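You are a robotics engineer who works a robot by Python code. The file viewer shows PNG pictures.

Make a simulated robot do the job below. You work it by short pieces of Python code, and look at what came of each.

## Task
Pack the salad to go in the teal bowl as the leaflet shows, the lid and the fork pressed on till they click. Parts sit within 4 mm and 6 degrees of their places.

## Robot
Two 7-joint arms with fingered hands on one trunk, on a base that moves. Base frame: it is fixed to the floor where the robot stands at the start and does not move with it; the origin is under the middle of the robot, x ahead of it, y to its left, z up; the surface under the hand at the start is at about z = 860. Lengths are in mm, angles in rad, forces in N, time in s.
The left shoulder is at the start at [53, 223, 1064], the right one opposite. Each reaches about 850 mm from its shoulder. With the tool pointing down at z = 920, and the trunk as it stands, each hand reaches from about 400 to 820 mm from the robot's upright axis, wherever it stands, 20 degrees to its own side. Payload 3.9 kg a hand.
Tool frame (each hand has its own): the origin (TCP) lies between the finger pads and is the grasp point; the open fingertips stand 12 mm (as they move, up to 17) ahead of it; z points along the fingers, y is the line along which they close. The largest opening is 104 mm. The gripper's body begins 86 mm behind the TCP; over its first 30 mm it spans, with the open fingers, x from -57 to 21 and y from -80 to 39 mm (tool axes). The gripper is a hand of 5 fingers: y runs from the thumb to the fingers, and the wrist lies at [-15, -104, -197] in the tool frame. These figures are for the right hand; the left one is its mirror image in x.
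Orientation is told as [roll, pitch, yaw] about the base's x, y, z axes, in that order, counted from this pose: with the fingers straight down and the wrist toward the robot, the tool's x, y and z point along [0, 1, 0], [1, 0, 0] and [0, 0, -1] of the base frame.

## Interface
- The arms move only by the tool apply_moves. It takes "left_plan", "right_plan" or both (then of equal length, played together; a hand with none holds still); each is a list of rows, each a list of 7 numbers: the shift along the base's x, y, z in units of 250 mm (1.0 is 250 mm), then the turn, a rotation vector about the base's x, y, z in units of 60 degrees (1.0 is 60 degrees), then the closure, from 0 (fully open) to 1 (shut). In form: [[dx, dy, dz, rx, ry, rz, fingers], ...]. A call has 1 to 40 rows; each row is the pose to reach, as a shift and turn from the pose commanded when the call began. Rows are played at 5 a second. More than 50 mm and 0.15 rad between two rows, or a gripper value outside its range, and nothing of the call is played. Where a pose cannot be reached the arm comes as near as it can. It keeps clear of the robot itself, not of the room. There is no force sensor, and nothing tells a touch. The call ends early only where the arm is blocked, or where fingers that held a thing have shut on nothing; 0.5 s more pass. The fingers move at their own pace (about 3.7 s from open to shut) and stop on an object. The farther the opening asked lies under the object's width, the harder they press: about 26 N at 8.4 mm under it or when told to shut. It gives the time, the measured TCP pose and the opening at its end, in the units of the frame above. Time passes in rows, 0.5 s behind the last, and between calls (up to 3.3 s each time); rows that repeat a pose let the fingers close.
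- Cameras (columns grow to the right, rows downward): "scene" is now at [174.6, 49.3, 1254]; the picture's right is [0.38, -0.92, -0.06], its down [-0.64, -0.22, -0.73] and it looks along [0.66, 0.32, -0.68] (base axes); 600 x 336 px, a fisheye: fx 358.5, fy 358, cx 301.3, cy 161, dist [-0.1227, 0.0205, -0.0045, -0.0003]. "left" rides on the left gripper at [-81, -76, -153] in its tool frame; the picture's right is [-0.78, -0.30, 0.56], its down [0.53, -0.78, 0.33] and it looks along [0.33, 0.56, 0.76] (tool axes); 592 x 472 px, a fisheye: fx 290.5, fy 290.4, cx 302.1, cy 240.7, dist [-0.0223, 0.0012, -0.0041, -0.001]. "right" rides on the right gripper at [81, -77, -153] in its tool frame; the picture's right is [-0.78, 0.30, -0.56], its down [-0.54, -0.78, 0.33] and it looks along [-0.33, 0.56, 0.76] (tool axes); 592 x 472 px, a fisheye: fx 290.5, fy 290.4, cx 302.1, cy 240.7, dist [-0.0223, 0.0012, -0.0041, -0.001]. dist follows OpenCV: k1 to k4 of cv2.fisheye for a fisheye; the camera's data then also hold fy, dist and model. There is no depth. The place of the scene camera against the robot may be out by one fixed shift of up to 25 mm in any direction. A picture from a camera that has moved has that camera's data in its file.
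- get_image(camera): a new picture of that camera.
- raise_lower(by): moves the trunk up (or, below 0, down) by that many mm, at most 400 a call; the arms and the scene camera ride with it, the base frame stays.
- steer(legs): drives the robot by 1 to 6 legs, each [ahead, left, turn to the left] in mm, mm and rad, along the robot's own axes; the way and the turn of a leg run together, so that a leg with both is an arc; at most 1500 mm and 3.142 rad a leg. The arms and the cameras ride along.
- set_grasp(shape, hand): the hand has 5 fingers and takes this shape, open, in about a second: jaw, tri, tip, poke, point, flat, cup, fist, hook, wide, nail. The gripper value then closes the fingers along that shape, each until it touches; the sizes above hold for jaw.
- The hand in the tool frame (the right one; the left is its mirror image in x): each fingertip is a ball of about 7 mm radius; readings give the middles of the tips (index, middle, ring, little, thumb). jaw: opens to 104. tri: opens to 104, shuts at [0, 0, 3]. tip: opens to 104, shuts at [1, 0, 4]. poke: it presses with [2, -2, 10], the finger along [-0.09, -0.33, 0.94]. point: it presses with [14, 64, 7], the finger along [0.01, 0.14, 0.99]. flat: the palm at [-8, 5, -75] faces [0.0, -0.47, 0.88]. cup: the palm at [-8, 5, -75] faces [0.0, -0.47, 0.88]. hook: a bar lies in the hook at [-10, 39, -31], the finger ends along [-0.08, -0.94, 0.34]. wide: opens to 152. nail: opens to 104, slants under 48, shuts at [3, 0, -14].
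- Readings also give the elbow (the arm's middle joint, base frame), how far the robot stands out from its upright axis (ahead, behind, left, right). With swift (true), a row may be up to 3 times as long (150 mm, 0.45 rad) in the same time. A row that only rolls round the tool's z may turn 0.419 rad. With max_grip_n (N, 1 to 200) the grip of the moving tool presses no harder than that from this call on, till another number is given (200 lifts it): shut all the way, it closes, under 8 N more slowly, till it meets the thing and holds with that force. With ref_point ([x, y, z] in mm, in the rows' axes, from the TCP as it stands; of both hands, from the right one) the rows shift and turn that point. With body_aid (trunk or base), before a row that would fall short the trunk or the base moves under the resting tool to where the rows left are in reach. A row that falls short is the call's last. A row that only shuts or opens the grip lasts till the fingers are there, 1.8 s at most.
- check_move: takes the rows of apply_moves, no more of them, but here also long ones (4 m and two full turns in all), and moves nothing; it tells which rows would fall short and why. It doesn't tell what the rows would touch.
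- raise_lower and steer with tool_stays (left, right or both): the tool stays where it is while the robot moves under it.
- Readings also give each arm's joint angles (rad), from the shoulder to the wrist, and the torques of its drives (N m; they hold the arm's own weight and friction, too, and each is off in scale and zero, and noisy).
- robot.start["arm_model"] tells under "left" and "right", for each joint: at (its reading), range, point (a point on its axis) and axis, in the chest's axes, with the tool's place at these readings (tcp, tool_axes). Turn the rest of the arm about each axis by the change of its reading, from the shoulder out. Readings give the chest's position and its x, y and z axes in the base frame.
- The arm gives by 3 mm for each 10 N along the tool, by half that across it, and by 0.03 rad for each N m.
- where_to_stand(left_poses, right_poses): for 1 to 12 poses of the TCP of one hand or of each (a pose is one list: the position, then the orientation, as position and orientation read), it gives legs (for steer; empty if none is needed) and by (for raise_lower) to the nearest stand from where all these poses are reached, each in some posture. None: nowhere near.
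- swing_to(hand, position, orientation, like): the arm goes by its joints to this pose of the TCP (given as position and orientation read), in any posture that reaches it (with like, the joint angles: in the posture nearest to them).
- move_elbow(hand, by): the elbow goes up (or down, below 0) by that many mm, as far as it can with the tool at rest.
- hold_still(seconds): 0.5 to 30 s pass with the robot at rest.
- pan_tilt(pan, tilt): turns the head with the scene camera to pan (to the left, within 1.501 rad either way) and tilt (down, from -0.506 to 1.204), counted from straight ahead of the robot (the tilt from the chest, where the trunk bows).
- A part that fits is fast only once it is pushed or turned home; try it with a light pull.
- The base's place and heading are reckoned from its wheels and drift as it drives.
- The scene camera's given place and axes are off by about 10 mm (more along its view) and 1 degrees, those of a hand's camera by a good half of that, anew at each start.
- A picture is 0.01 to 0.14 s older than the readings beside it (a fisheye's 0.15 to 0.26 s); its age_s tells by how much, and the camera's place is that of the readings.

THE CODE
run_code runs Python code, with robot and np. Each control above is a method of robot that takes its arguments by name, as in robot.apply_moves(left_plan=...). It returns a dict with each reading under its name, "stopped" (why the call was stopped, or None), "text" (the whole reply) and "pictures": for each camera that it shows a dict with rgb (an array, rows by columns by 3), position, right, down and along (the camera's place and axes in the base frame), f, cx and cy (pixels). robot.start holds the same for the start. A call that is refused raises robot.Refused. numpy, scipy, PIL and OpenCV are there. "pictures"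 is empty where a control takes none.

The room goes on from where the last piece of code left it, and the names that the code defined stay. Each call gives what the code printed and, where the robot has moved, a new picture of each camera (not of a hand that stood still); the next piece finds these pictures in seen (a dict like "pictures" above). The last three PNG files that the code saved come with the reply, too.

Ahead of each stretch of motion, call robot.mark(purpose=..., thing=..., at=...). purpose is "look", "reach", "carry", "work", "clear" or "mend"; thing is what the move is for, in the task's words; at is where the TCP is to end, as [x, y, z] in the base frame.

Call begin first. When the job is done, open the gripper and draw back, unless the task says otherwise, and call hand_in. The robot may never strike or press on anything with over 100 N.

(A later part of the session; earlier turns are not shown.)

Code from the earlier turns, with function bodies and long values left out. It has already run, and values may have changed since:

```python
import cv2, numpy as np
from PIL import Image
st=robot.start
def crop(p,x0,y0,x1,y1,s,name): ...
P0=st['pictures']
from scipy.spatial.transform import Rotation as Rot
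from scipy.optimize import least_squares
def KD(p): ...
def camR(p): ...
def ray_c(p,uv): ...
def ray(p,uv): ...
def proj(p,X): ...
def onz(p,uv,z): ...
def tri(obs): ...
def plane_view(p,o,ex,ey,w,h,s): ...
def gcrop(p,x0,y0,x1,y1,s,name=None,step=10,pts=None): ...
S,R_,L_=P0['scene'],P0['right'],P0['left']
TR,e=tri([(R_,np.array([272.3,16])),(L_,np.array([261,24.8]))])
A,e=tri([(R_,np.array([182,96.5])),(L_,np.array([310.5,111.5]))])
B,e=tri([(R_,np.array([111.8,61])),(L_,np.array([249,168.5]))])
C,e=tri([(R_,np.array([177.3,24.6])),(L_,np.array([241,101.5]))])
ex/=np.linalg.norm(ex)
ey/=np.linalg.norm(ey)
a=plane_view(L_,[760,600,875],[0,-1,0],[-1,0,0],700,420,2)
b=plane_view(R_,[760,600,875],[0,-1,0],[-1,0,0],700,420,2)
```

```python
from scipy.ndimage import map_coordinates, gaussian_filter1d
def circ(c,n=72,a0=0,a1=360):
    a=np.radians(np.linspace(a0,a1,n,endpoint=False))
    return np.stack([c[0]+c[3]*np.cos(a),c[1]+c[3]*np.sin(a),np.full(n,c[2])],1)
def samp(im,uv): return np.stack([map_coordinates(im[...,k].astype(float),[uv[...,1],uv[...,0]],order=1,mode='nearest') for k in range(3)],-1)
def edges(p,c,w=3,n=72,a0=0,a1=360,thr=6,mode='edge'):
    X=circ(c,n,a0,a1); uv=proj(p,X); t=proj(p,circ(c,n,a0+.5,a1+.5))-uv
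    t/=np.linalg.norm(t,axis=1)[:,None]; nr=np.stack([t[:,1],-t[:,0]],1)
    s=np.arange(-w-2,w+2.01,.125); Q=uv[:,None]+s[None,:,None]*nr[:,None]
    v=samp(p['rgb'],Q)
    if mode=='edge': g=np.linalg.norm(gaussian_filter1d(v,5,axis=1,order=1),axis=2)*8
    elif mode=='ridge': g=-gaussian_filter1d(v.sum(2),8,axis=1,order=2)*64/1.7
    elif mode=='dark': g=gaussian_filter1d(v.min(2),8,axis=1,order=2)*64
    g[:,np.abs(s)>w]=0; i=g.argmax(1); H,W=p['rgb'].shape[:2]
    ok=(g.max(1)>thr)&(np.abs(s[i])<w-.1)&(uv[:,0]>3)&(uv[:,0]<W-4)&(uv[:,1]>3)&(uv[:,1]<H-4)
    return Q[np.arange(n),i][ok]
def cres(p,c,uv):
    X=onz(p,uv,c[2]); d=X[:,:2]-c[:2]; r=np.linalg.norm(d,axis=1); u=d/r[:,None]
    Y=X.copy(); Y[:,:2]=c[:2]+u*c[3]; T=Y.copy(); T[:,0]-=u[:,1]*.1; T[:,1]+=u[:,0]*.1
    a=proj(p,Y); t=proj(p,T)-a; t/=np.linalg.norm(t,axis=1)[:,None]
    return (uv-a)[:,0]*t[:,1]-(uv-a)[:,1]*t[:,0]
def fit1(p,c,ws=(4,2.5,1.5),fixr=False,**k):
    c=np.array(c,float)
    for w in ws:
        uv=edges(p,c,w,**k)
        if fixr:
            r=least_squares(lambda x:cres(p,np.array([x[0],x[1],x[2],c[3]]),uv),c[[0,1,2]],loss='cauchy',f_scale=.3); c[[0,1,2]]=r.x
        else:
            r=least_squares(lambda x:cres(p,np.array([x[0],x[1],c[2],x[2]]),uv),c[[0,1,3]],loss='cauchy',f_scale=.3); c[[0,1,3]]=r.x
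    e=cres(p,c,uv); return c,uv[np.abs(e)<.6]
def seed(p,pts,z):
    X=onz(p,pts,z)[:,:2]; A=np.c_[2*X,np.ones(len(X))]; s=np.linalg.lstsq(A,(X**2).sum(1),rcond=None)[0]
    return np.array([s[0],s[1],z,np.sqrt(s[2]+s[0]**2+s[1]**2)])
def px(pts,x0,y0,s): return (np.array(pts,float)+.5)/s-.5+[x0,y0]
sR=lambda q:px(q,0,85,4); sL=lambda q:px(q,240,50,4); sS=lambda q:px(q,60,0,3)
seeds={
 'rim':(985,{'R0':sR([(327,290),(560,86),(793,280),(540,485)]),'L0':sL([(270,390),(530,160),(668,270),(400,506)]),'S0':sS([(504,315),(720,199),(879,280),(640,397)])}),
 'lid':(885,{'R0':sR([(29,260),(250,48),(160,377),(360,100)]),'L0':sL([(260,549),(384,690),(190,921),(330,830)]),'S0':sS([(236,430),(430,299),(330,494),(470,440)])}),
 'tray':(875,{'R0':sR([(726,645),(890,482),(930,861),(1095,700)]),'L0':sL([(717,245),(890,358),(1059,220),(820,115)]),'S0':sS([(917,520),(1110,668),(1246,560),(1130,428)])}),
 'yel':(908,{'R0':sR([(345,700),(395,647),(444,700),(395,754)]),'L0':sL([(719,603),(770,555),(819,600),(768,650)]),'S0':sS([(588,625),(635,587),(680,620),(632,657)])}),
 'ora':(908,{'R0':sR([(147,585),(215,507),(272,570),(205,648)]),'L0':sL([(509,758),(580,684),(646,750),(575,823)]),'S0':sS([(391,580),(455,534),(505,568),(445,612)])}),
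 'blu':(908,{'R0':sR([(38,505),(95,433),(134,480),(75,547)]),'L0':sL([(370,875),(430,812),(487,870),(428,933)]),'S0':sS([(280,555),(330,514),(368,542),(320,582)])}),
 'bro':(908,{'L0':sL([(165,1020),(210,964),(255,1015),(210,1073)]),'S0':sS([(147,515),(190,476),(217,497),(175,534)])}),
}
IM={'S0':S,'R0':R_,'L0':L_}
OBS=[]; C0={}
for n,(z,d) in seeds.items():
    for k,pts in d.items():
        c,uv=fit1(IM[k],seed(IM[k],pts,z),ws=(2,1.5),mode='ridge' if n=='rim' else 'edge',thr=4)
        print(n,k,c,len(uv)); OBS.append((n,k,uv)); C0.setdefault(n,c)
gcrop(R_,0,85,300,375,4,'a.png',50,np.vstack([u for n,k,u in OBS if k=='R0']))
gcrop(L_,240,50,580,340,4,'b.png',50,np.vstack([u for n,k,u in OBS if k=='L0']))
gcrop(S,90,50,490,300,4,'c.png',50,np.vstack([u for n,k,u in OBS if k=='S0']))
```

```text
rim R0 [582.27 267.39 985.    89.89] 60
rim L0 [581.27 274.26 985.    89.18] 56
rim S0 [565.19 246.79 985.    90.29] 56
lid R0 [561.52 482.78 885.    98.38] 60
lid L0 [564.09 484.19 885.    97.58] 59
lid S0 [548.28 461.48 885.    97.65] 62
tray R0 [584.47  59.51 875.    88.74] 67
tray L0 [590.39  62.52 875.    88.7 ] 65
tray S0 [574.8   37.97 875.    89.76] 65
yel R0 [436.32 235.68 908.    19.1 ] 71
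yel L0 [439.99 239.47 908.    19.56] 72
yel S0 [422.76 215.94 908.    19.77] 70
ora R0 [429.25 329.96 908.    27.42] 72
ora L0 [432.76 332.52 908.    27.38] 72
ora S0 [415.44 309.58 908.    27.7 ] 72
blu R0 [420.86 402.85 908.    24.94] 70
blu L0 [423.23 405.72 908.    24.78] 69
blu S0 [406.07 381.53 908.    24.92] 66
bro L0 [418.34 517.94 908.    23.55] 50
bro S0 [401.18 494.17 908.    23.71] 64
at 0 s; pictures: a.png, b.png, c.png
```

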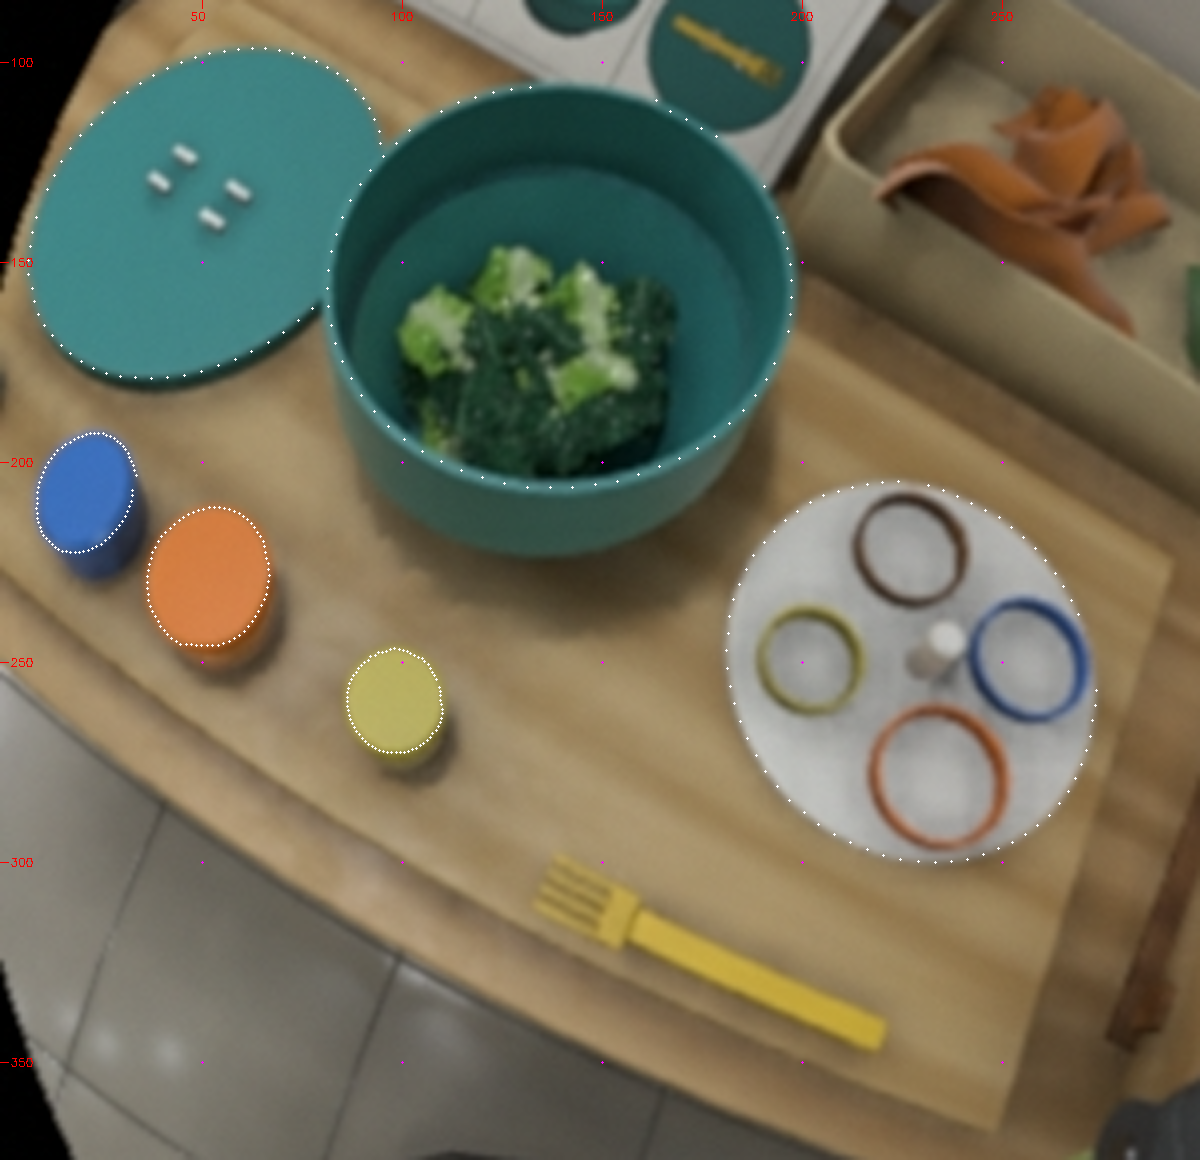

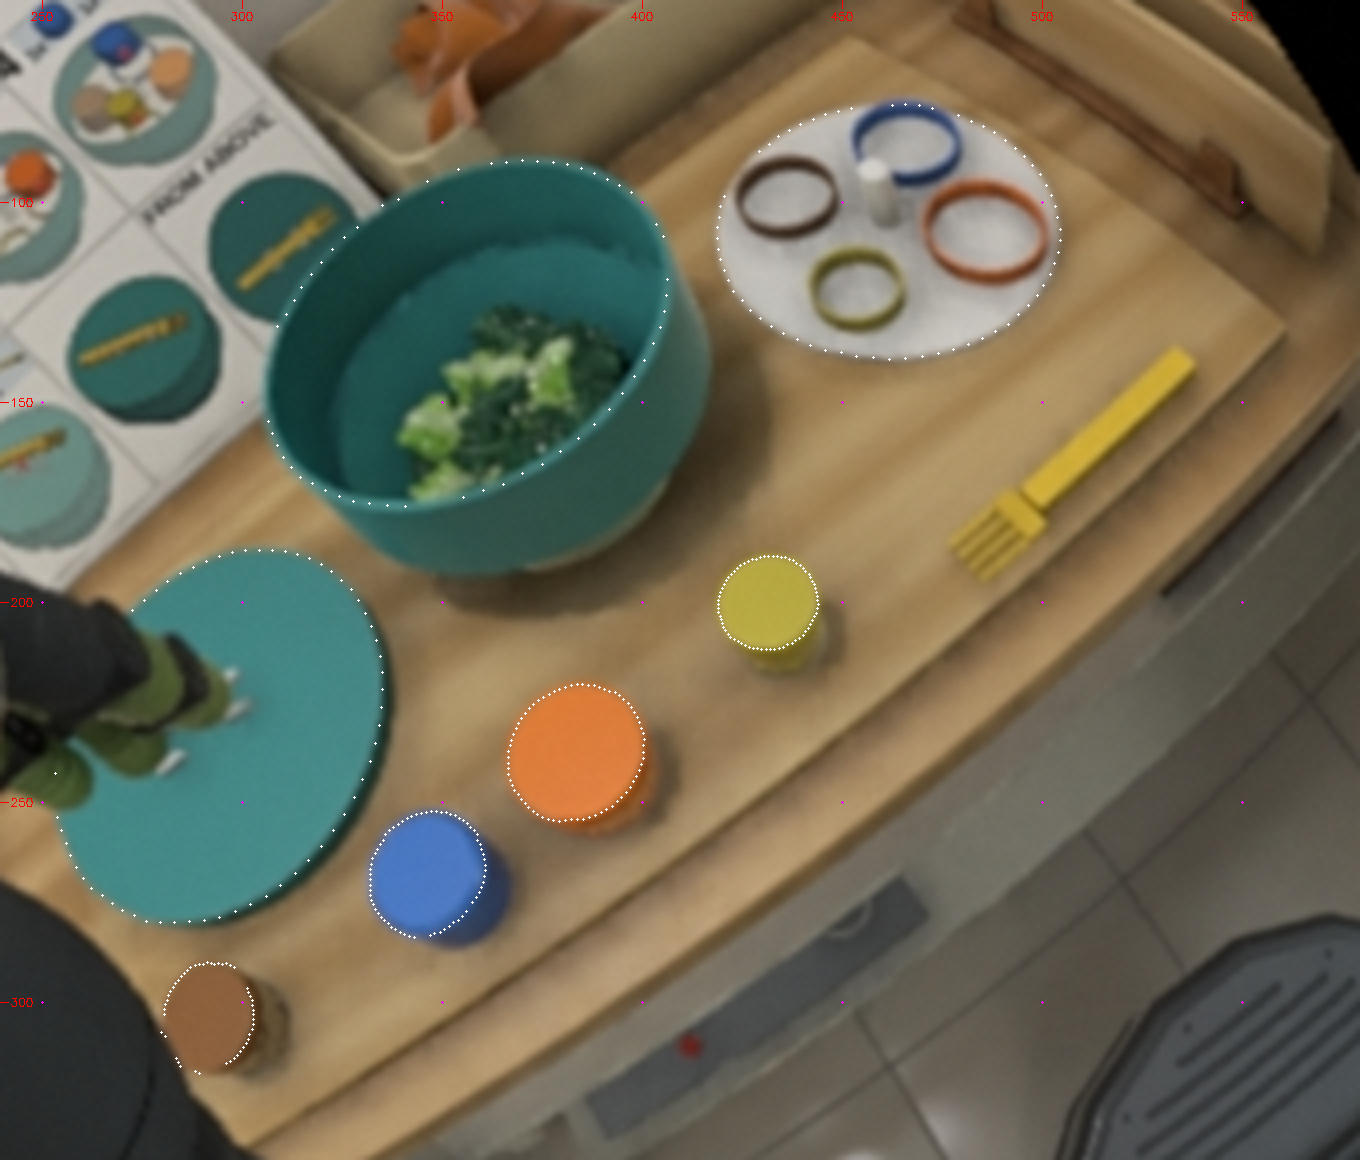

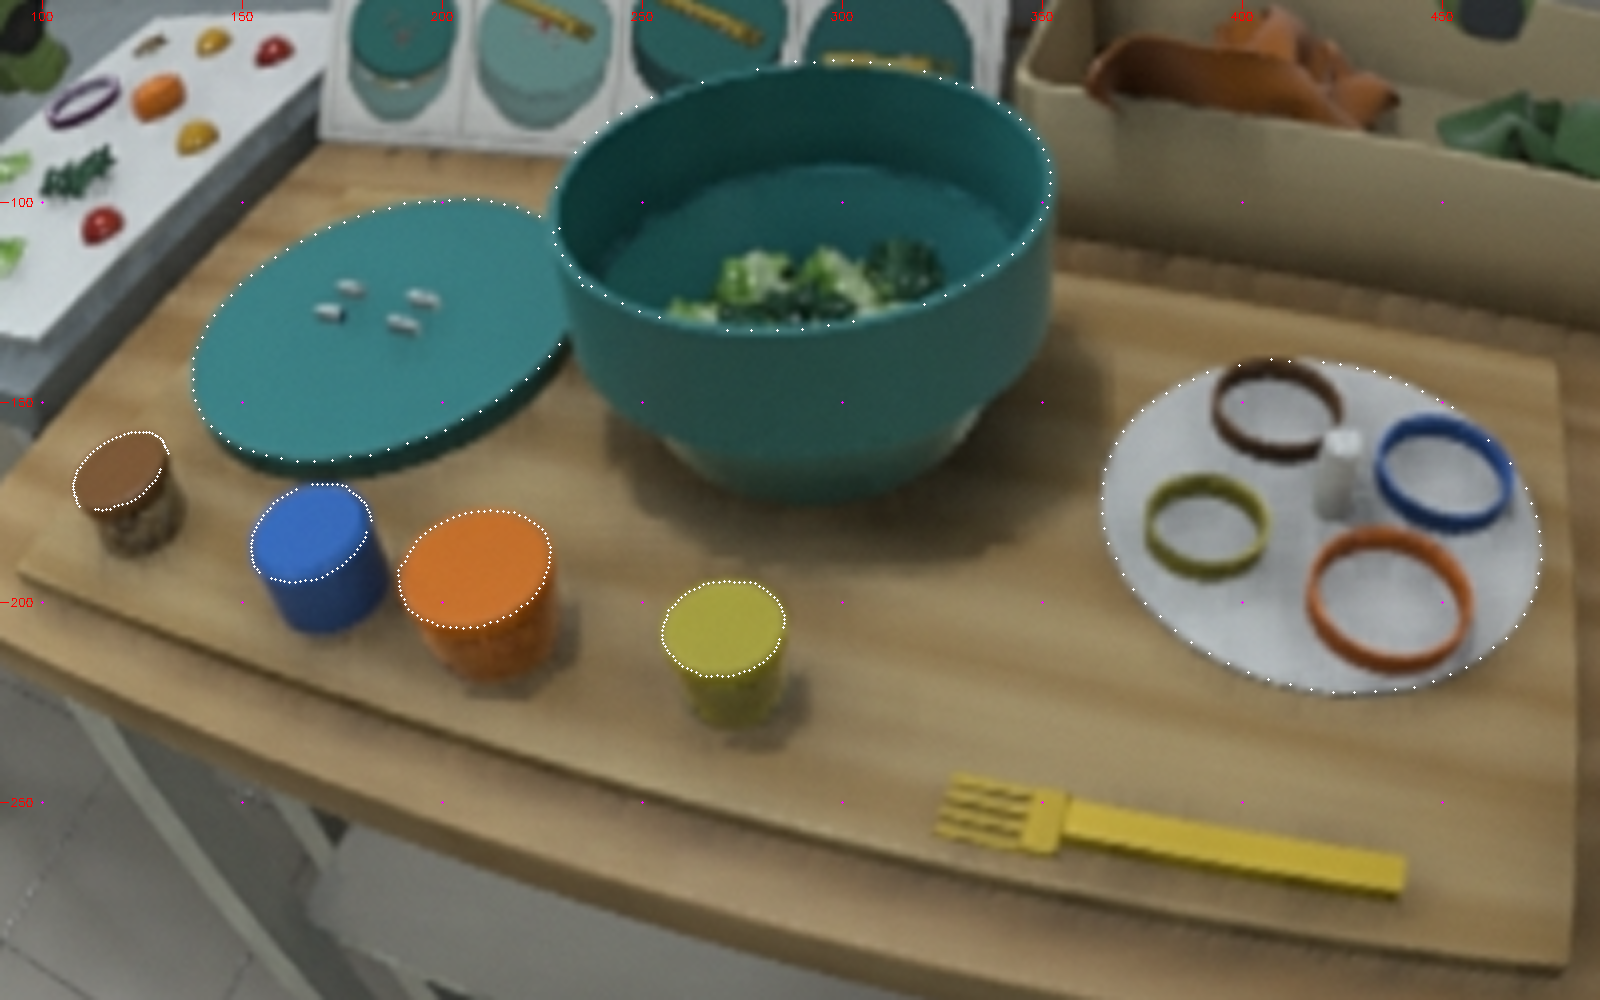

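```python
R0m=np.array([[0,1,0],[1,0,0],[0,0,-1.]]).T
def toolR(rpy): return Rot.from_euler('xyz',rpy).as_matrix()@R0m
def pose(r,h): return np.array(r[h+'_position'],float), toolR(r[h+'_orientation'])
def corr(p,x):
    q=dict(p); R=camR(p); q['position']=p['position']+R@x[:3]; R2=R@Rot.from_rotvec(np.array(x[3:6])/1000).as_matrix()
    q['right'],q['down'],q['along']=R2.T; return q
PTS=[('knob','R0',sR([(946,638)])),('knob','L0',sL([(873,169)])),('knob','S0',px([(1345,441)],90,50,4)),
('bFR','R0',sR([(998,1128)])),('bFR','L0',sL([(1285,326)])),('bFR','S0',px([(1566,960)],90,50,4)),
('bBR','R0',sR([(1173,563)])),('bBR','L0',sL([(856,37)])),('bBR','S0',px([(1556,360)],90,50,4)),
('fend','R0',sR([(882,1036)])),('fend','L0',sL([(1187,356)])),('fend','S0',px([(1404,875)],90,50,4)),
('fneck','R0',sR([(636,922)])),('fneck','L0',sL([(1032,495)])),('fneck','S0',px([(1067,816)],90,50,4)),
('ftip','R0',sR([(546,881)])),('ftip','L0',sL([(967,562)])),('ftip','S0',px([(945,803)],90,50,4)),
('cFL','R0',sR([(159,181)])),('cFL','L0',sL([(170,760)])),('cFL','S0',px([(329,311)],90,50,4)),
('cFR','R0',sR([(212,218)])),('cFR','L0',sL([(236,708)])),('cFR','S0',px([(403,322)],90,50,4)),
('cBL','R0',sR([(185,154)])),('cBL','S0',px([(350,285)],90,50,4)),
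('cBR','R0',sR([(238,189)])),('cBR','S0',px([(422,296)],90,50,4)),
]
CAL={'S':np.zeros(6),'R':np.zeros(6),'L':np.zeros(6)}
SIG={'S':np.array([15,15,18,12,12,12.]),'R':np.array([3,3,4.5,6,6,6.]),'L':np.array([3,3,4.5,6,6,6.])}
X0={}
def BA(verbose=True):
    cn=sorted({n for n,k,u in OBS}); pn=sorted({n for n,k,u in PTS})
    for n in pn:
        if n not in X0: X0[n]=tri([(corr(IM[k],CAL[k[0]]),u[0]) for m,k,u in PTS if m==n])[0]
    x0=np.concatenate([CAL[c] for c in 'SRL']+[C0[n] for n in cn]+[X0[n] for n in pn])
    def unpack(x):
        cal={c:x[6*i:6*i+6] for i,c in enumerate('SRL')}
        cs={n:x[18+4*i:22+4*i] for i,n in enumerate(cn)}; o=18+4*len(cn)
        return cal,cs,{n:x[o+3*i:o+3*i+3] for i,n in enumerate(pn)}
    def f(x):
        cal,cs,ps=unpack(x); im={k:corr(p,cal[k[0]]) for k,p in IM.items()}
        r=[cres(im[k],cs[n],u[::3])/.5 for n,k,u in OBS]+[(proj(im[k],ps[n])[0]-u[0])/.5 for n,k,u in PTS]+[cal[c]/SIG[c] for c in 'SRL']
        return np.concatenate(r)
    r=least_squares(f,x0); cal,cs,ps=unpack(r.x); CAL.update(cal); C0.update(cs); X0.update(ps)
    sd=np.sqrt(np.diag(np.linalg.inv(r.jac.T@r.jac))); a,b,c=unpack(sd)
    if verbose:
        print('rms',np.sqrt((r.fun**2).mean()))
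        for d,s in ((cal,a),(cs,b),(ps,c)):
            for k in d: print(k,d[k],'+-',s[k].round(1))
BA()
ims=[]
for h,k,box in (('right','R0',(240,190,400,410)),('left','L0',(200,190,360,410))):
    t,Rm=pose(st,h); tips=t+np.array(st[h+'_fingertips'])@Rm.T
    p=IM[k]; pts=[]
    for T in tips:
        d=T-p['position']; d/=np.linalg.norm(d); a=np.cross(d,[0,0,1.]); a/=np.linalg.norm(a); b=np.cross(d,a)
        pts+=list(proj(p,[T+7*(a*np.cos(w)+b*np.sin(w)) for w in np.linspace(0,6.28,30)]))
    ims.append(gcrop(p,*box,5,None,50,pts))
Image.fromarray(np.hstack(ims)).save('a.png')
crop(S,155,110,215,145,20,'b.png')
```

```text
rms 0.4374087904696907
S [ -7.03 -10.47  18.53   0.45  -6.99   2.39] +- [3.4 4.  3.1 2.2 3.4 3.1]
R [ 0.06 -1.85  1.26  0.81  5.54 -1.21] +- [2.8 2.3 3.3 3.2 2.8 3.5]
L [ 1.77  1.15 -3.46  0.29  0.59  2.47] +- [2.3 2.9 3.  3.1 2.7 3.3]
blu [426.04 407.39 896.87  25.51] +- [ 4.4  5.  10.1  0.6]
bro [420.81 522.79 897.55  24.24] +- [ 4.4  7.5 10.2  0.6]
lid [568.53 486.25 876.79  99.69] +- [ 7.3  6.7 10.6  2.3]
ora [434.31 331.73 898.99  28.03] +- [ 4.4  3.6 10.   0.6]
rim [593.86 271.18 971.53  93.24] +- [7.5 2.9 8.5 2.1]
tray [591.81  56.44 868.66  90.1 ] +- [ 7.6  4.3 10.7  2. ]
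yel [441.43 236.09 899.22  19.87] +- [ 4.5  2.5 10.   0.4]
bBR [720.48 -38.31 868.39] +- [10.8  6.4 11.1]
bFR [419.65 -63.04 863.36] +- [ 4.4  6.6 10.9]
cBL [576.48 508.76 884.28] +- [ 7.7  7.8 10.9]
cBR [580.3  465.79 883.37] +- [ 7.8  6.8 10.8]
cFL [557.14 506.78 884.13] +- [ 7.2  7.3 10.7]
cFR [561.07 463.73 882.96] +- [ 7.2  6.4 10.6]
fend [432.83   2.86 874.02] +- [ 4.5  5.2 10.6]
fneck [424.74 113.   874.54] +- [ 4.3  3.3 10.6]
ftip [421.28 152.34 867.17] +- [ 4.3  2.8 10.7]
knob [591.29  56.86 903.37] +- [ 7.7  4.3 10.1]
at 0 s; pictures: a.png, b.png
```

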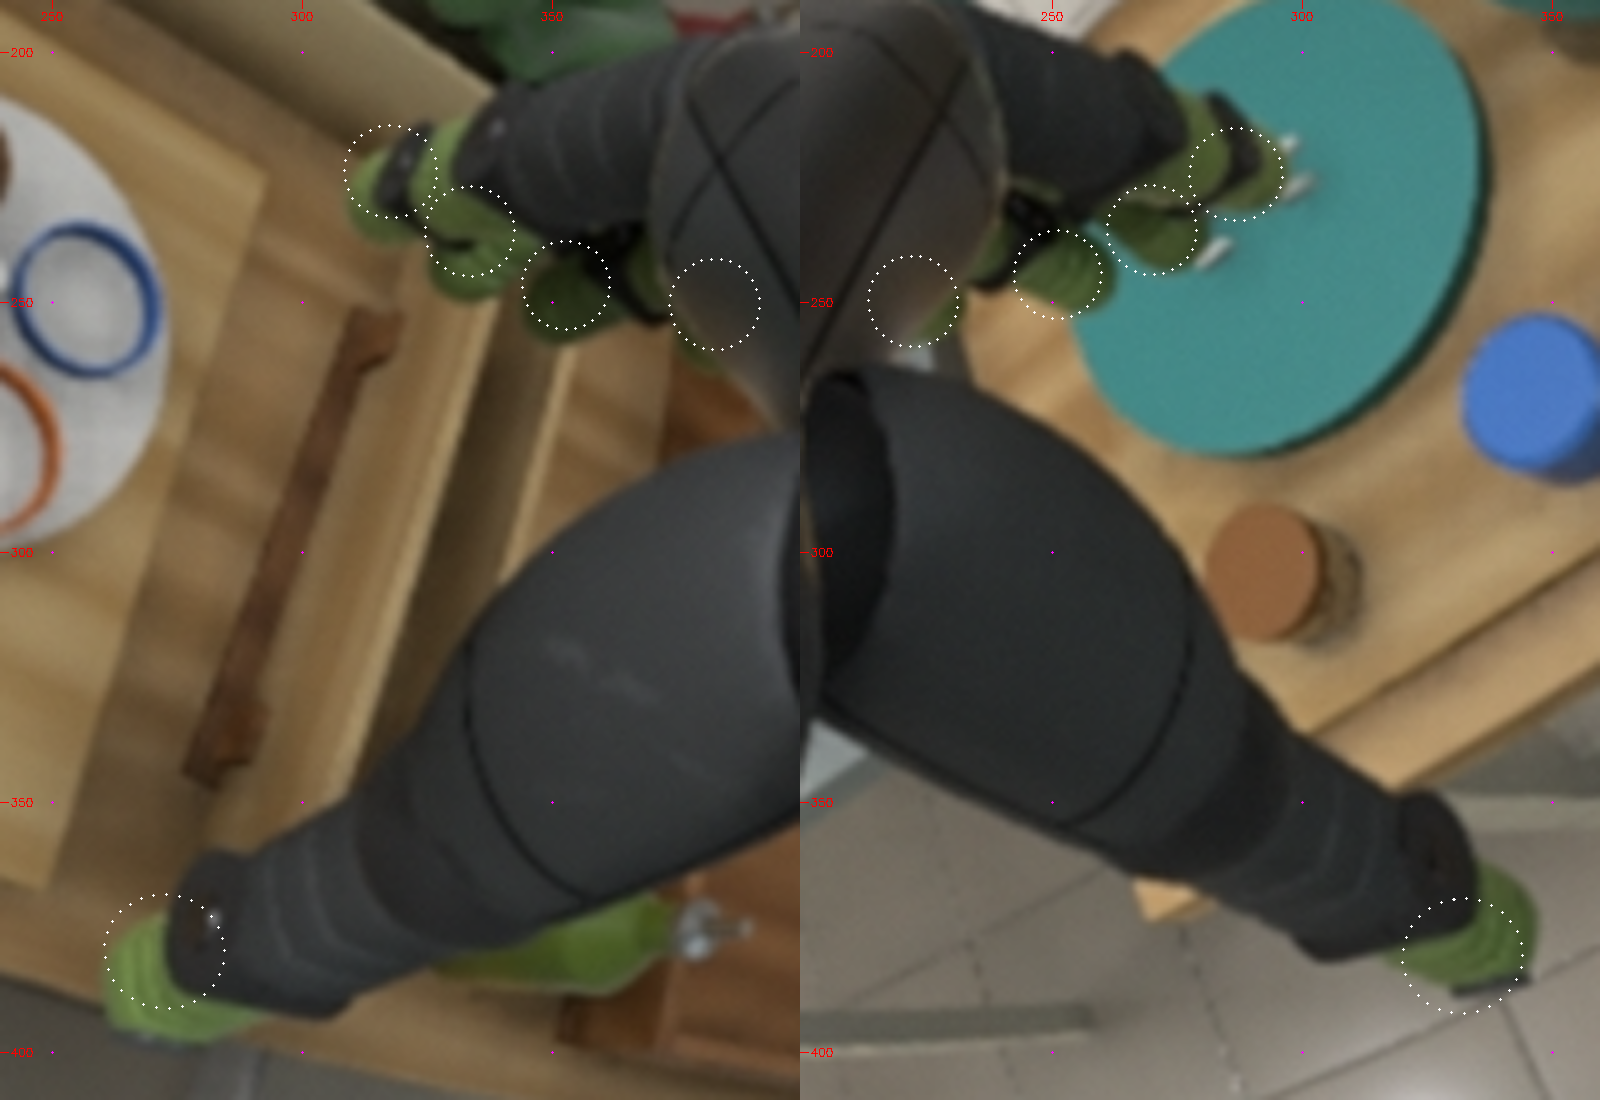

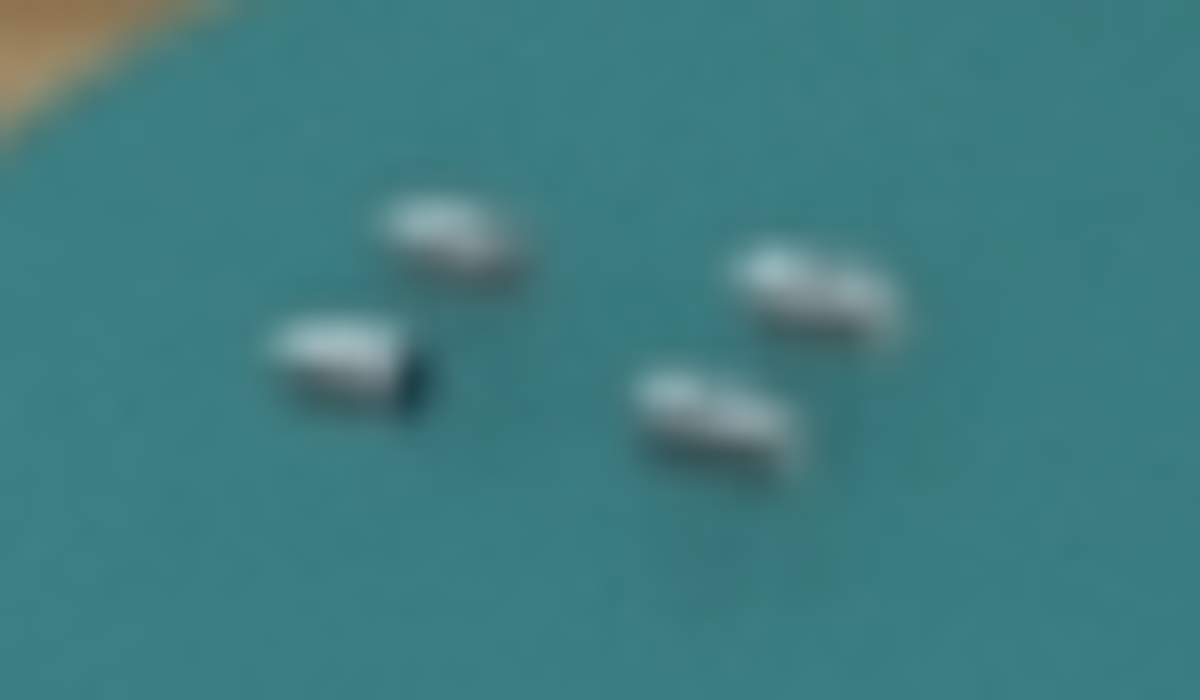

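```python
AM=st['arm_model']
def fk(h,q):
    m=AM[h]; R=np.eye(3); t=np.zeros(3); pts=[]
    for i in range(7):
        p=np.array(m['point'][i]); a=np.array(m['axis'][i]); a=a/np.linalg.norm(a); pts.append(R@p+t)
        d=q[i]-m['at'][i]; K=np.array([[0,-a[2],a[1]],[a[2],0,-a[0]],[-a[1],a[0],0]]); Ri=np.eye(3)+np.sin(d)*K+(1-np.cos(d))*K@K
        t=R@(p-Ri@p)+t; R=R@Ri
    return R@np.array(m['tcp'])+t, R@np.array(m['tool_axes']).T, np.array(pts)
def ik(h,pos,Rm,cp,cR,q0,wm=0.3):
    p=cR.T@(np.array(pos)-cp); Rc=cR.T@Rm; rg=np.array(AM[h]['range'])
    def f(q):
        t,R,_=fk(h,q); return np.r_[t-p,200*Rot.from_matrix(R@Rc.T).as_rotvec(),wm*(q-q0),1.0*np.maximum(0,.3-np.minimum(q-rg[:,0],rg[:,1]-q))]
    r=least_squares(f,np.clip(q0,rg[:,0]+1e-3,rg[:,1]-1e-3),bounds=(rg[:,0],rg[:,1]))
    return r.x,np.linalg.norm(r.fun[:6]),cp+cR@fk(h,r.x)[2][3]
cp0=np.array(st['chest position']); cR0=np.array(st['chest axes']).T
rad=np.radians
qL=np.array(st['left_joint angles']); qR=np.array(st['right_joint angles'])
cp=cp0+[30,265,0]
def test(h,seq,cp,q):
    for pos,yaw in seq:
        q,e,el=ik(h,pos,toolR([0,0,rad(yaw)]),cp,cR0,q); print(h,np.round(pos),yaw,'err %.1f'%e,q,el.round())
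    return q
test('right',[([592,56,890],-15),([594,271,1040],44),([594,271,950],44),([434,332,890],10),([594,220,950],10),([441,236,890],80),([542,271,950],80),([568,386,875],10)],cp,qR)
test('left',[([421,523,890],0),([594,323,950],0),([426,407,890],-75),([646,271,950],-75),([568,586,875],0),([594,371,1000],0)],cp,qL)
print('flip')
F0=np.array([428,70,880.]);F1=np.array([594,271,1000.])
test('right',[(F0+(F1-F0)*s,4+180*s) for s in np.linspace(0,1,7)],cp,qR)
test('right',[(F1+(F0-F1)*s,4+180*s) for s in np.linspace(0,1,7)],cp,qR)
test('left',[(F1+(F0-F1)*s,4-180*s) for s in np.linspace(0,1,7)],cp,qL)
print(robot.where_to_stand(right_poses=[[428,70,880,0,0,rad(184)],[594,271,1000,0,0,rad(4)]]))
print(robot.where_to_stand(right_poses=[[428,70,880,0,0,rad(4)],[594,271,1000,0,0,rad(184)]]))
```

```text
right [592  56 890] -15 err 0.0 [ 1.89  0.81 -1.71  1.87 -2.1   1.37 -1.75] [ 319. -183. 1101.]
right [ 594  271 1040] 44 err 0.0 [ 1.95  0.38 -1.36  1.44 -1.6   1.28 -2.8 ] [ 385.  -61. 1140.]
right [594 271 950] 44 err 0.0 [ 1.82  0.42 -1.45  1.56 -1.73  1.13 -2.73] [ 388.  -75. 1097.]
right [434 332 890] 10 err 0.0 [ 1.76  0.17 -1.53  2.05 -2.15  1.67 -1.47] [ 408.    5. 1080.]
right [594 220 950] 10 err 0.0 [ 1.81  0.47 -1.43  1.71 -2.03  1.42 -2.07] [ 382.  -90. 1095.]
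right [441 236 890] 80 err 22.7 [ 1.96  0.69 -1.77  2.12 -1.57  0.81 -3.  ] [ 341. -152. 1124.]
right [542 271 950] 80 err 54.8 [ 1.91  0.51 -1.57  1.8  -1.57  0.97 -3.  ] [ 372. -102. 1122.]
right [568 386 875] 10 err 0.0 [ 1.84  0.01 -1.69  1.46 -2.08  1.3  -1.76] [ 408.   57. 1102.]
left [421 523 890] 0 err 0.0 [-0.28  2.04  0.39  2.49  1.07 -0.96  1.42] [ 165.  775. 1199.]
left [594 323 950] 0 err 23.6 [-1.15  2.57  1.47  1.82  1.17 -1.28  1.31] [ 358.  649. 1139.]
left [426 407 890] -75 err 0.0 [-0.99  2.09  1.14  2.16  1.93 -0.79 -0.36] [ 249.  762. 1132.]
left [646 271 950] -75 err 60.3 [-1.15  2.57  1.35  1.47  2.11 -0.75 -0.55] [ 359.  649. 1137.]
left [568 586 875] 0 err 0.0 [-0.91  2.01  0.96  1.91  1.21 -0.91  0.92] [ 223.  776. 1130.]
left [ 594  371 1000] 0 err 0.0 [-0.96  2.57  1.37  1.73  1.37 -1.3   1.2 ] [ 340.  649. 1189.]
flip
right [428.  70. 880.] 4.0 err 0.0 [ 1.89  1.11 -1.7   2.48 -2.14  1.37 -1.77] [ 243. -244. 1090.]
right [456. 104. 900.] 34.0 err 0.0 [ 1.89  1.1  -1.64  2.29 -1.86  1.06 -2.44] [ 248. -241. 1092.]
right [483. 137. 920.] 64.0 err 22.5 [ 1.82  0.95 -1.51  2.09 -1.57  1.04 -3.  ] [ 289. -213. 1087.]
right [511. 170. 940.] 94.0 err 100.9 [ 2.62  0.52 -2.57  2.16 -1.64  0.11 -3.  ] [ 277. -111. 1281.]
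right [539. 204. 960.] 124.0 err 53.8 [ 2.31  0.2  -2.57  1.16 -2.86 -1.38 -1.95] [ 361.  -12. 1231.]
right [566. 237. 980.] 154.0 err 61.1 [ 2.04 -0.1  -2.57  0.4  -2.86 -2.01 -2.14] [ 396.   86. 1152.]
right [ 594.  271. 1000.] 184.0 err 106.0 [ 2.11 -0.16 -2.57  0.45 -2.86 -2.01 -2.49] [ 386.  105. 1173.]
right [ 594.  271. 1000.] 4.0 err 0.0 [ 2.03  0.29 -1.57  1.56 -1.88  1.44 -1.92] [ 387.  -34. 1162.]
right [566. 238. 980.] 34.0 err 0.0 [ 1.93  0.53 -1.49  1.73 -1.75  1.21 -2.47] [ 369. -107. 1126.]
right [539. 204. 960.] 64.0 err 21.2 [ 1.79  0.67 -1.37  1.82 -1.57  1.15 -3.  ] [ 350. -148. 1088.]
right [511. 170. 940.] 94.0 err 100.9 [ 2.62  0.52 -2.57  2.16 -1.64  0.11 -3.  ] [ 277. -111. 1281.]
right [483. 137. 920.] 124.0 err 154.0 [ 2.56  0.53 -2.57  2.28 -2.09  0.13 -3.  ] [ 287. -115. 1269.]
right [456. 104. 900.] 154.0 err 205.1 [ 2.66  0.25 -2.57  2.45 -2.31  0.2  -3.  ] [ 285.  -28. 1314.]
right [428.  70. 880.] 184.0 err 194.0 [ 2.97 -0.4  -2.57  2.25 -2.86 -0.69 -2.76] [ 193.  179. 1341.]
left [ 594.  271. 1000.] 4.0 err 63.1 [-1.13  2.57  1.57  1.84  1.2  -1.28  1.38] [ 356.  649. 1146.]
left [566. 238. 980.] -26.0 err 49.6 [-1.15  2.57  1.54  1.87  1.29 -1.02  0.97] [ 358.  649. 1140.]
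left [539. 204. 960.] -56.0 err 52.5 [-1.15  2.57  1.46  1.86  1.54 -0.76  0.41] [ 358.  649. 1139.]
left [511. 170. 940.] -86.0 err 75.9 [-1.15  2.57  1.39  1.85  1.95 -0.62 -0.31] [ 359.  649. 1137.]
left [483. 137. 920.] -116.0 err 115.9 [-1.15  2.57  1.34  1.88  2.29 -0.63 -0.98] [ 359.  649. 1137.]
left [456. 104. 900.] -146.0 err 165.2 [-1.15  2.57  1.32  1.94  2.42 -0.71 -1.49] [ 359.  649. 1136.]
left [428.  70. 880.] -176.0 err 217.2 [-1.15  2.57  1.32  2.01  2.4  -0.8  -1.91] [ 359.  649. 1136.]
{'stopped': None, 'text': 'legs: [[75.0, 150.0, 0.0]]\nby: 0.0', 'legs': [[75.0, 150.0, 0.0]], 'by': 0.0, 'pictures': {}}
{'stopped': None, 'text': 'legs: [[75.0, 450.0, 0.0], [0.0, 0.0, 0.524]]\nby: 0.0', 'legs': [[75.0, 450.0, 0.0], [0.0, 0.0, 0.524]], 'by': 0.0, 'pictures': {}}
at 0 s; pictures: scene
```

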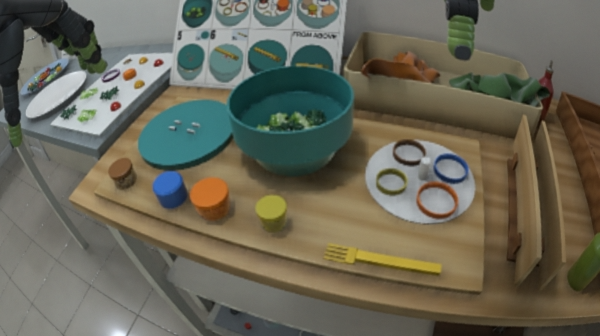

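```python
rg=np.array(AM['left']['range'])
def marg(q): return np.minimum(q-rg[:,0],rg[:,1]-q).min()
qN=np.array([1.8,.7,-1.5,1.8,1.1,-1.3,1.3])
def seqtest(h,seq,cp,q):
    out=[]
    for pos,rpy in seq:
        q,e,el=ik(h,pos,toolR(rad(rpy)),cp,cR0,q,wm=.1); out.append((round(e),round(marg(q),2)))
    return out,q,el
for bx,by,bz in [(40,120,0),(40,120,100),(40,120,180),(40,200,100),(40,200,180),(40,260,100),(40,0,100),(40,0,180)]:
    cp=cp0+[bx,by,bz]; print('---',bx,by,bz)
    o,q,el=seqtest('left',[(F1+(F0-F1)*s,[0,0,4-180*s]) for s in np.linspace(0,1,5)],cp,qN); print(' flipA',o,q,el.round())
    o,q,el=seqtest('left',[(F0+(F1-F0)*s,[0,0,4-180*s]) for s in np.linspace(0,1,5)],cp,qN); print(' flipB',o,q,el.round())
    o,q,el=seqtest('right',[([592,56,890],[0,0,-20]),([594,271,1040],[0,0,39]),([594,271,950],[0,0,39]),([568,386,875],[0,0,10])],cp,qR); print(' right',o,q,el.round())
    o,q,el=seqtest('right',[(F1+(F0-F1)*s,[0,0,4+180*s]) for s in np.linspace(0,1,5)],cp,qN); print(' RflipA',o,q,el.round())
```

```text
--- 40 120 0
 flipA [(0, np.float64(0.49)), (0, np.float64(0.64)), (0, np.float64(0.73)), (0, np.float64(0.43)), (0, np.float64(0.28))] [ 1.75  0.07 -1.57  1.32  2.23 -1.72 -1.76] [ 421.  344. 1075.]
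 flipB [(0, np.float64(0.3)), (0, np.float64(0.39)), (0, np.float64(0.74)), (0, np.float64(0.28)), (16, np.float64(0.0))] [ 2.23  0.06 -2.57  0.7   2.86 -2.01 -2.71] [ 387.  350. 1210.]
 right [(0, np.float64(0.46)), (0, np.float64(0.37)), (0, np.float64(0.41)), (12, np.float64(0.0))] [ 1.73 -0.4  -1.57  0.97 -2.18  1.31 -1.86] [ 386.   43. 1069.]
 RflipA [(0, np.float64(0.26)), (0, np.float64(0.61)), (0, np.float64(0.69)), (0, np.float64(0.3)), (0, np.float64(0.28))] [ 1.86  0.3  -1.73  1.54  2.3  -1.73 -1.98] [ 408. -183. 1107.]
--- 40 120 100
 flipA [(0, np.float64(0.62)), (0, np.float64(0.59)), (0, np.float64(0.75)), (0, np.float64(0.59)), (0, np.float64(0.3))] [ 1.49  0.05 -1.52  1.28  1.97 -1.71 -1.81] [ 412.  340. 1091.]
 flipB [(0, np.float64(0.3)), (0, np.float64(0.39)), (0, np.float64(0.75)), (0, np.float64(0.32)), (0, np.float64(0.01))] [ 1.97  0.09 -2.29  0.61  2.57 -1.99 -2.66] [ 413.  358. 1232.]
 right [(0, np.float64(0.56)), (0, np.float64(0.42)), (0, np.float64(0.43)), (14, np.float64(0.0))] [ 1.47 -0.4  -1.57  0.94 -2.44  1.24 -1.85] [ 377.   43. 1092.]
 RflipA [(0, np.float64(0.28)), (0, np.float64(0.63)), (0, np.float64(0.76)), (0, np.float64(0.46)), (0, np.float64(0.29))] [ 1.58  0.3  -1.65  1.5   2.03 -1.72 -1.99] [ 408. -182. 1118.]
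--- 40 120 180
 flipA [(0, np.float64(0.63)), (0, np.float64(0.62)), (0, np.float64(0.81)), (0, np.float64(0.71)), (0, np.float64(0.37))] [ 1.37  0.02 -1.59  1.16  1.86 -1.63 -1.93] [ 400.  329. 1132.]
 flipB [(0, np.float64(0.32)), (0, np.float64(0.48)), (0, np.float64(0.81)), (0, np.float64(0.42)), (0, np.float64(0.13))] [ 1.83  0.09 -2.28  0.6   2.51 -1.88 -2.69] [ 420.  357. 1268.]
 right [(0, np.float64(0.47)), (0, np.float64(0.43)), (0, np.float64(0.41)), (21, np.float64(0.0))] [ 1.28 -0.4  -1.57  0.85 -2.62  1.12 -1.85] [ 358.   43. 1119.]
 RflipA [(0, np.float64(0.28)), (0, np.float64(0.63)), (0, np.float64(0.76)), (0, np.float64(0.58)), (0, np.float64(0.3))] [ 1.37  0.27 -1.6   1.39  1.83 -1.71 -2.06] [ 394. -172. 1135.]
--- 40 200 100
 flipA [(0, np.float64(0.55)), (0, np.float64(0.65)), (0, np.float64(0.84)), (0, np.float64(0.57)), (0, np.float64(0.19))] [ 1.51 -0.21 -1.55  0.97  1.98 -1.71 -1.86] [ 402.  335. 1099.]
 flipB [(0, np.float64(0.28)), (0, np.float64(0.55)), (0, np.float64(0.84)), (0, np.float64(0.34)), (3, np.float64(0.0))] [ 1.95 -0.14 -2.53  0.42  2.86 -2.01 -2.65] [ 411.  365. 1222.]
 right [(0, np.float64(0.57)), (0, np.float64(0.51)), (0, np.float64(0.57)), (0, np.float64(0.21))] [ 1.51 -0.19 -1.61  1.22 -2.4   1.32 -1.79] [ 403.   58. 1097.]
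 RflipA [(0, np.float64(0.53)), (0, np.float64(0.75)), (0, np.float64(0.83)), (0, np.float64(0.43)), (0, np.float64(0.29))] [ 1.62  0.51 -1.71  1.63  2.03 -1.72 -2.09] [ 386. -168. 1133.]
--- 40 200 180
 flipA [(0, np.float64(0.64)), (0, np.float64(0.68)), (0, np.float64(0.85)), (0, np.float64(0.55)), (0, np.float64(0.15))] [ 1.36 -0.26 -1.57  0.83  1.84 -1.67 -1.99] [ 384.  320. 1134.]
 flipB [(0, np.float64(0.3)), (0, np.float64(0.63)), (0, np.float64(0.85)), (0, np.float64(0.45)), (0, np.float64(0.03))] [ 1.74 -0.15 -2.27  0.3   2.54 -1.98 -2.66] [ 414.  359. 1237.]
 right [(0, np.float64(0.42)), (0, np.float64(0.58)), (0, np.float64(0.63)), (0, np.float64(0.18))] [ 1.33 -0.22 -1.63  1.09 -2.56  1.22 -1.81] [ 383.   66. 1123.]
 RflipA [(0, np.float64(0.52)), (0, np.float64(0.78)), (0, np.float64(0.89)), (0, np.float64(0.56)), (0, np.float64(0.3))] [ 1.4   0.48 -1.63  1.52  1.83 -1.71 -2.15] [ 376. -158. 1148.]
--- 40 260 100
 flipA [(0, np.float64(0.52)), (0, np.float64(0.75)), (0, np.float64(0.69)), (0, np.float64(0.38)), (8, np.float64(0.0))] [ 1.53 -0.4  -1.57  0.72  2.   -1.7  -1.93] [ 381.  336. 1108.]
 flipB [(0, np.float64(0.12)), (0, np.float64(0.52)), (0, np.float64(0.68)), (0, np.float64(0.34)), (12, np.float64(0.0))] [ 1.9  -0.26 -2.48  0.31  2.86 -2.01 -2.57] [ 404.  388. 1207.]
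 right [(0, np.float64(0.55)), (0, np.float64(0.45)), (0, np.float64(0.51)), (0, np.float64(0.4))] [ 1.56 -0.   -1.66  1.44 -2.36  1.31 -1.73] [ 415.   57. 1109.]
 RflipA [(0, np.float64(0.6)), (0, np.float64(0.67)), (0, np.float64(0.8)), (0, np.float64(0.39)), (0, np.float64(0.29))] [ 1.67  0.66 -1.78  1.68  2.03 -1.72 -2.2 ] [ 363. -149. 1148.]
--- 40 0 100
 flipA [(0, np.float64(0.62)), (0, np.float64(0.61)), (0, np.float64(0.74)), (0, np.float64(0.53)), (0, np.float64(0.3))] [ 1.52  0.4  -1.57  1.56  2.   -1.71 -1.89] [ 396.  331. 1103.]
 flipB [(0, np.float64(0.18)), (0, np.float64(0.28)), (0, np.float64(0.74)), (0, np.float64(0.29)), (0, np.float64(0.0))] [ 2.01  0.29 -2.4   0.66  2.5  -2.01 -2.87] [ 402.  302. 1241.]
 right [(0, np.float64(0.41)), (2, np.float64(0.0)), (0, np.float64(0.0)), (97, np.float64(0.0))] [ 1.41 -0.4  -1.57  0.97 -2.54  0.99 -1.75] [ 372.  -77. 1076.]
 RflipA [(27, np.float64(0.0)), (0, np.float64(0.27)), (0, np.float64(0.42)), (0, np.float64(0.38)), (0, np.float64(0.29))] [ 1.56 -0.06 -1.63  1.17  2.04 -1.72 -1.96] [ 414. -185. 1113.]
--- 40 0 180
 flipA [(0, np.float64(0.63)), (0, np.float64(0.64)), (0, np.float64(0.8)), (0, np.float64(0.65)), (0, np.float64(0.37))] [ 1.39  0.36 -1.62  1.45  1.87 -1.63 -1.99] [ 388.  320. 1141.]
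 flipB [(0, np.float64(0.3)), (0, np.float64(0.37)), (0, np.float64(0.8)), (0, np.float64(0.35)), (0, np.float64(0.09))] [ 1.83  0.32 -2.24  0.65  2.34 -1.92 -2.85] [ 408.  309. 1268.]
 right [(0, np.float64(0.38)), (0, np.float64(0.0)), (4, np.float64(0.0)), (105, np.float64(0.0))] [ 1.23 -0.4  -1.57  0.89 -2.73  0.9  -1.75] [ 351.  -77. 1106.]
 RflipA [(28, np.float64(0.0)), (0, np.float64(0.26)), (0, np.float64(0.4)), (0, np.float64(0.36)), (0, np.float64(0.29))] [ 1.37 -0.09 -1.59  1.05  1.83 -1.71 -2.05] [ 397. -174. 1132.]
at 0 s; pictures: none, as the robot has not moved
```

```python
def show(r,hs=('left','right')):
    print('t',r['time'],'stopped',r['stopped'],'base',r['robot x, y, heading'],'chest',r['chest position'])
    for h in hs: print(h,r[h+'_position'],np.degrees(r[h+'_orientation']).round(1),'w',r[h+'_gripper_width'],r[h+'_shape'],'\n  q',r[h+'_joint angles'],'el',r[h+'_elbow'],'\n  tq',r[h+'_joint torques'],'\n  tips',r[h+'_fingertips'])
robot.mark(purpose='reach',thing='the tray',at=[472,245,1183])
r=robot.steer(legs=[[40,190,0]]); show(r)
r=robot.pan_tilt(pan=0.15,tilt=0.62); show(r); last=r
```

```text
t 2.4 stopped None base [35.5, 190.5, 0.006] chest [51.5, 193.3, 1069.7]
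left [342.6, 561.5, 1143.6] [-0.2  0.   0.3] w 103.6 jaw 
  q [0.826, 2.014, 0.15, 2.084, 2.042, -1.504, 0.524] el [15.6, 706.2, 1186.5] 
  tq [2.27, 7.42, 3.97, -3.88, -0.47, 0.58, -0.04] 
  tips [[-6.3, 57.7, 3.1], [11.3, 59.8, 4.4], [27.9, 60.3, 0.0], [42.5, 57.1, -18.9], [-0.1, -59.3, 1.6]]
right [469.0, 248.4, 1183.8] [-0.1  0.1  0.3] w 103.8 jaw 
  q [2.393, 0.124, -1.328, 1.47, -1.567, 1.819, -1.791] el [342.4, -48.1, 1272.7] 
  tq [12.53, 1.91, 6.02, -2.75, -0.81, -0.27, 0.06] 
  tips [[6.1, 58.6, 3.2], [-10.4, 58.6, 3.5], [-28.4, 58.7, 0.2], [-42.9, 56.7, -19.3], [-0.1, -58.6, 1.8]]
t 3.6 stopped None base [35.5, 190.5, 0.006] chest [51.6, 193.7, 1069.7]
left [343.5, 562.5, 1143.7] [-0.2  0.   0.3] w 103.6 jaw 
  q [0.827, 2.012, 0.148, 2.084, 2.042, -1.504, 0.524] el [15.6, 706.2, 1186.5] 
  tq [1.88, 7.62, 4.5, -3.93, -0.37, 0.66, 0.02] 
  tips [[-6.3, 57.7, 3.1], [11.3, 59.8, 4.4], [27.9, 60.3, 0.0], [42.5, 57.1, -18.9], [-0.1, -59.3, 1.6]]
right [470.1, 248.7, 1183.7] [-0.1  0.1  0.3] w 103.8 jaw 
  q [2.393, 0.122, -1.328, 1.47, -1.567, 1.819, -1.791] el [342.4, -48.1, 1272.7] 
  tq [12.76, 2.19, 5.86, -2.54, -0.8, -0.27, 0.04] 
  tips [[6.1, 58.6, 3.2], [-10.4, 58.6, 3.5], [-28.4, 58.7, 0.2], [-42.9, 56.7, -19.3], [-0.1, -58.6, 1.8]]
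at 4 s; pictures: scene, right, left
```

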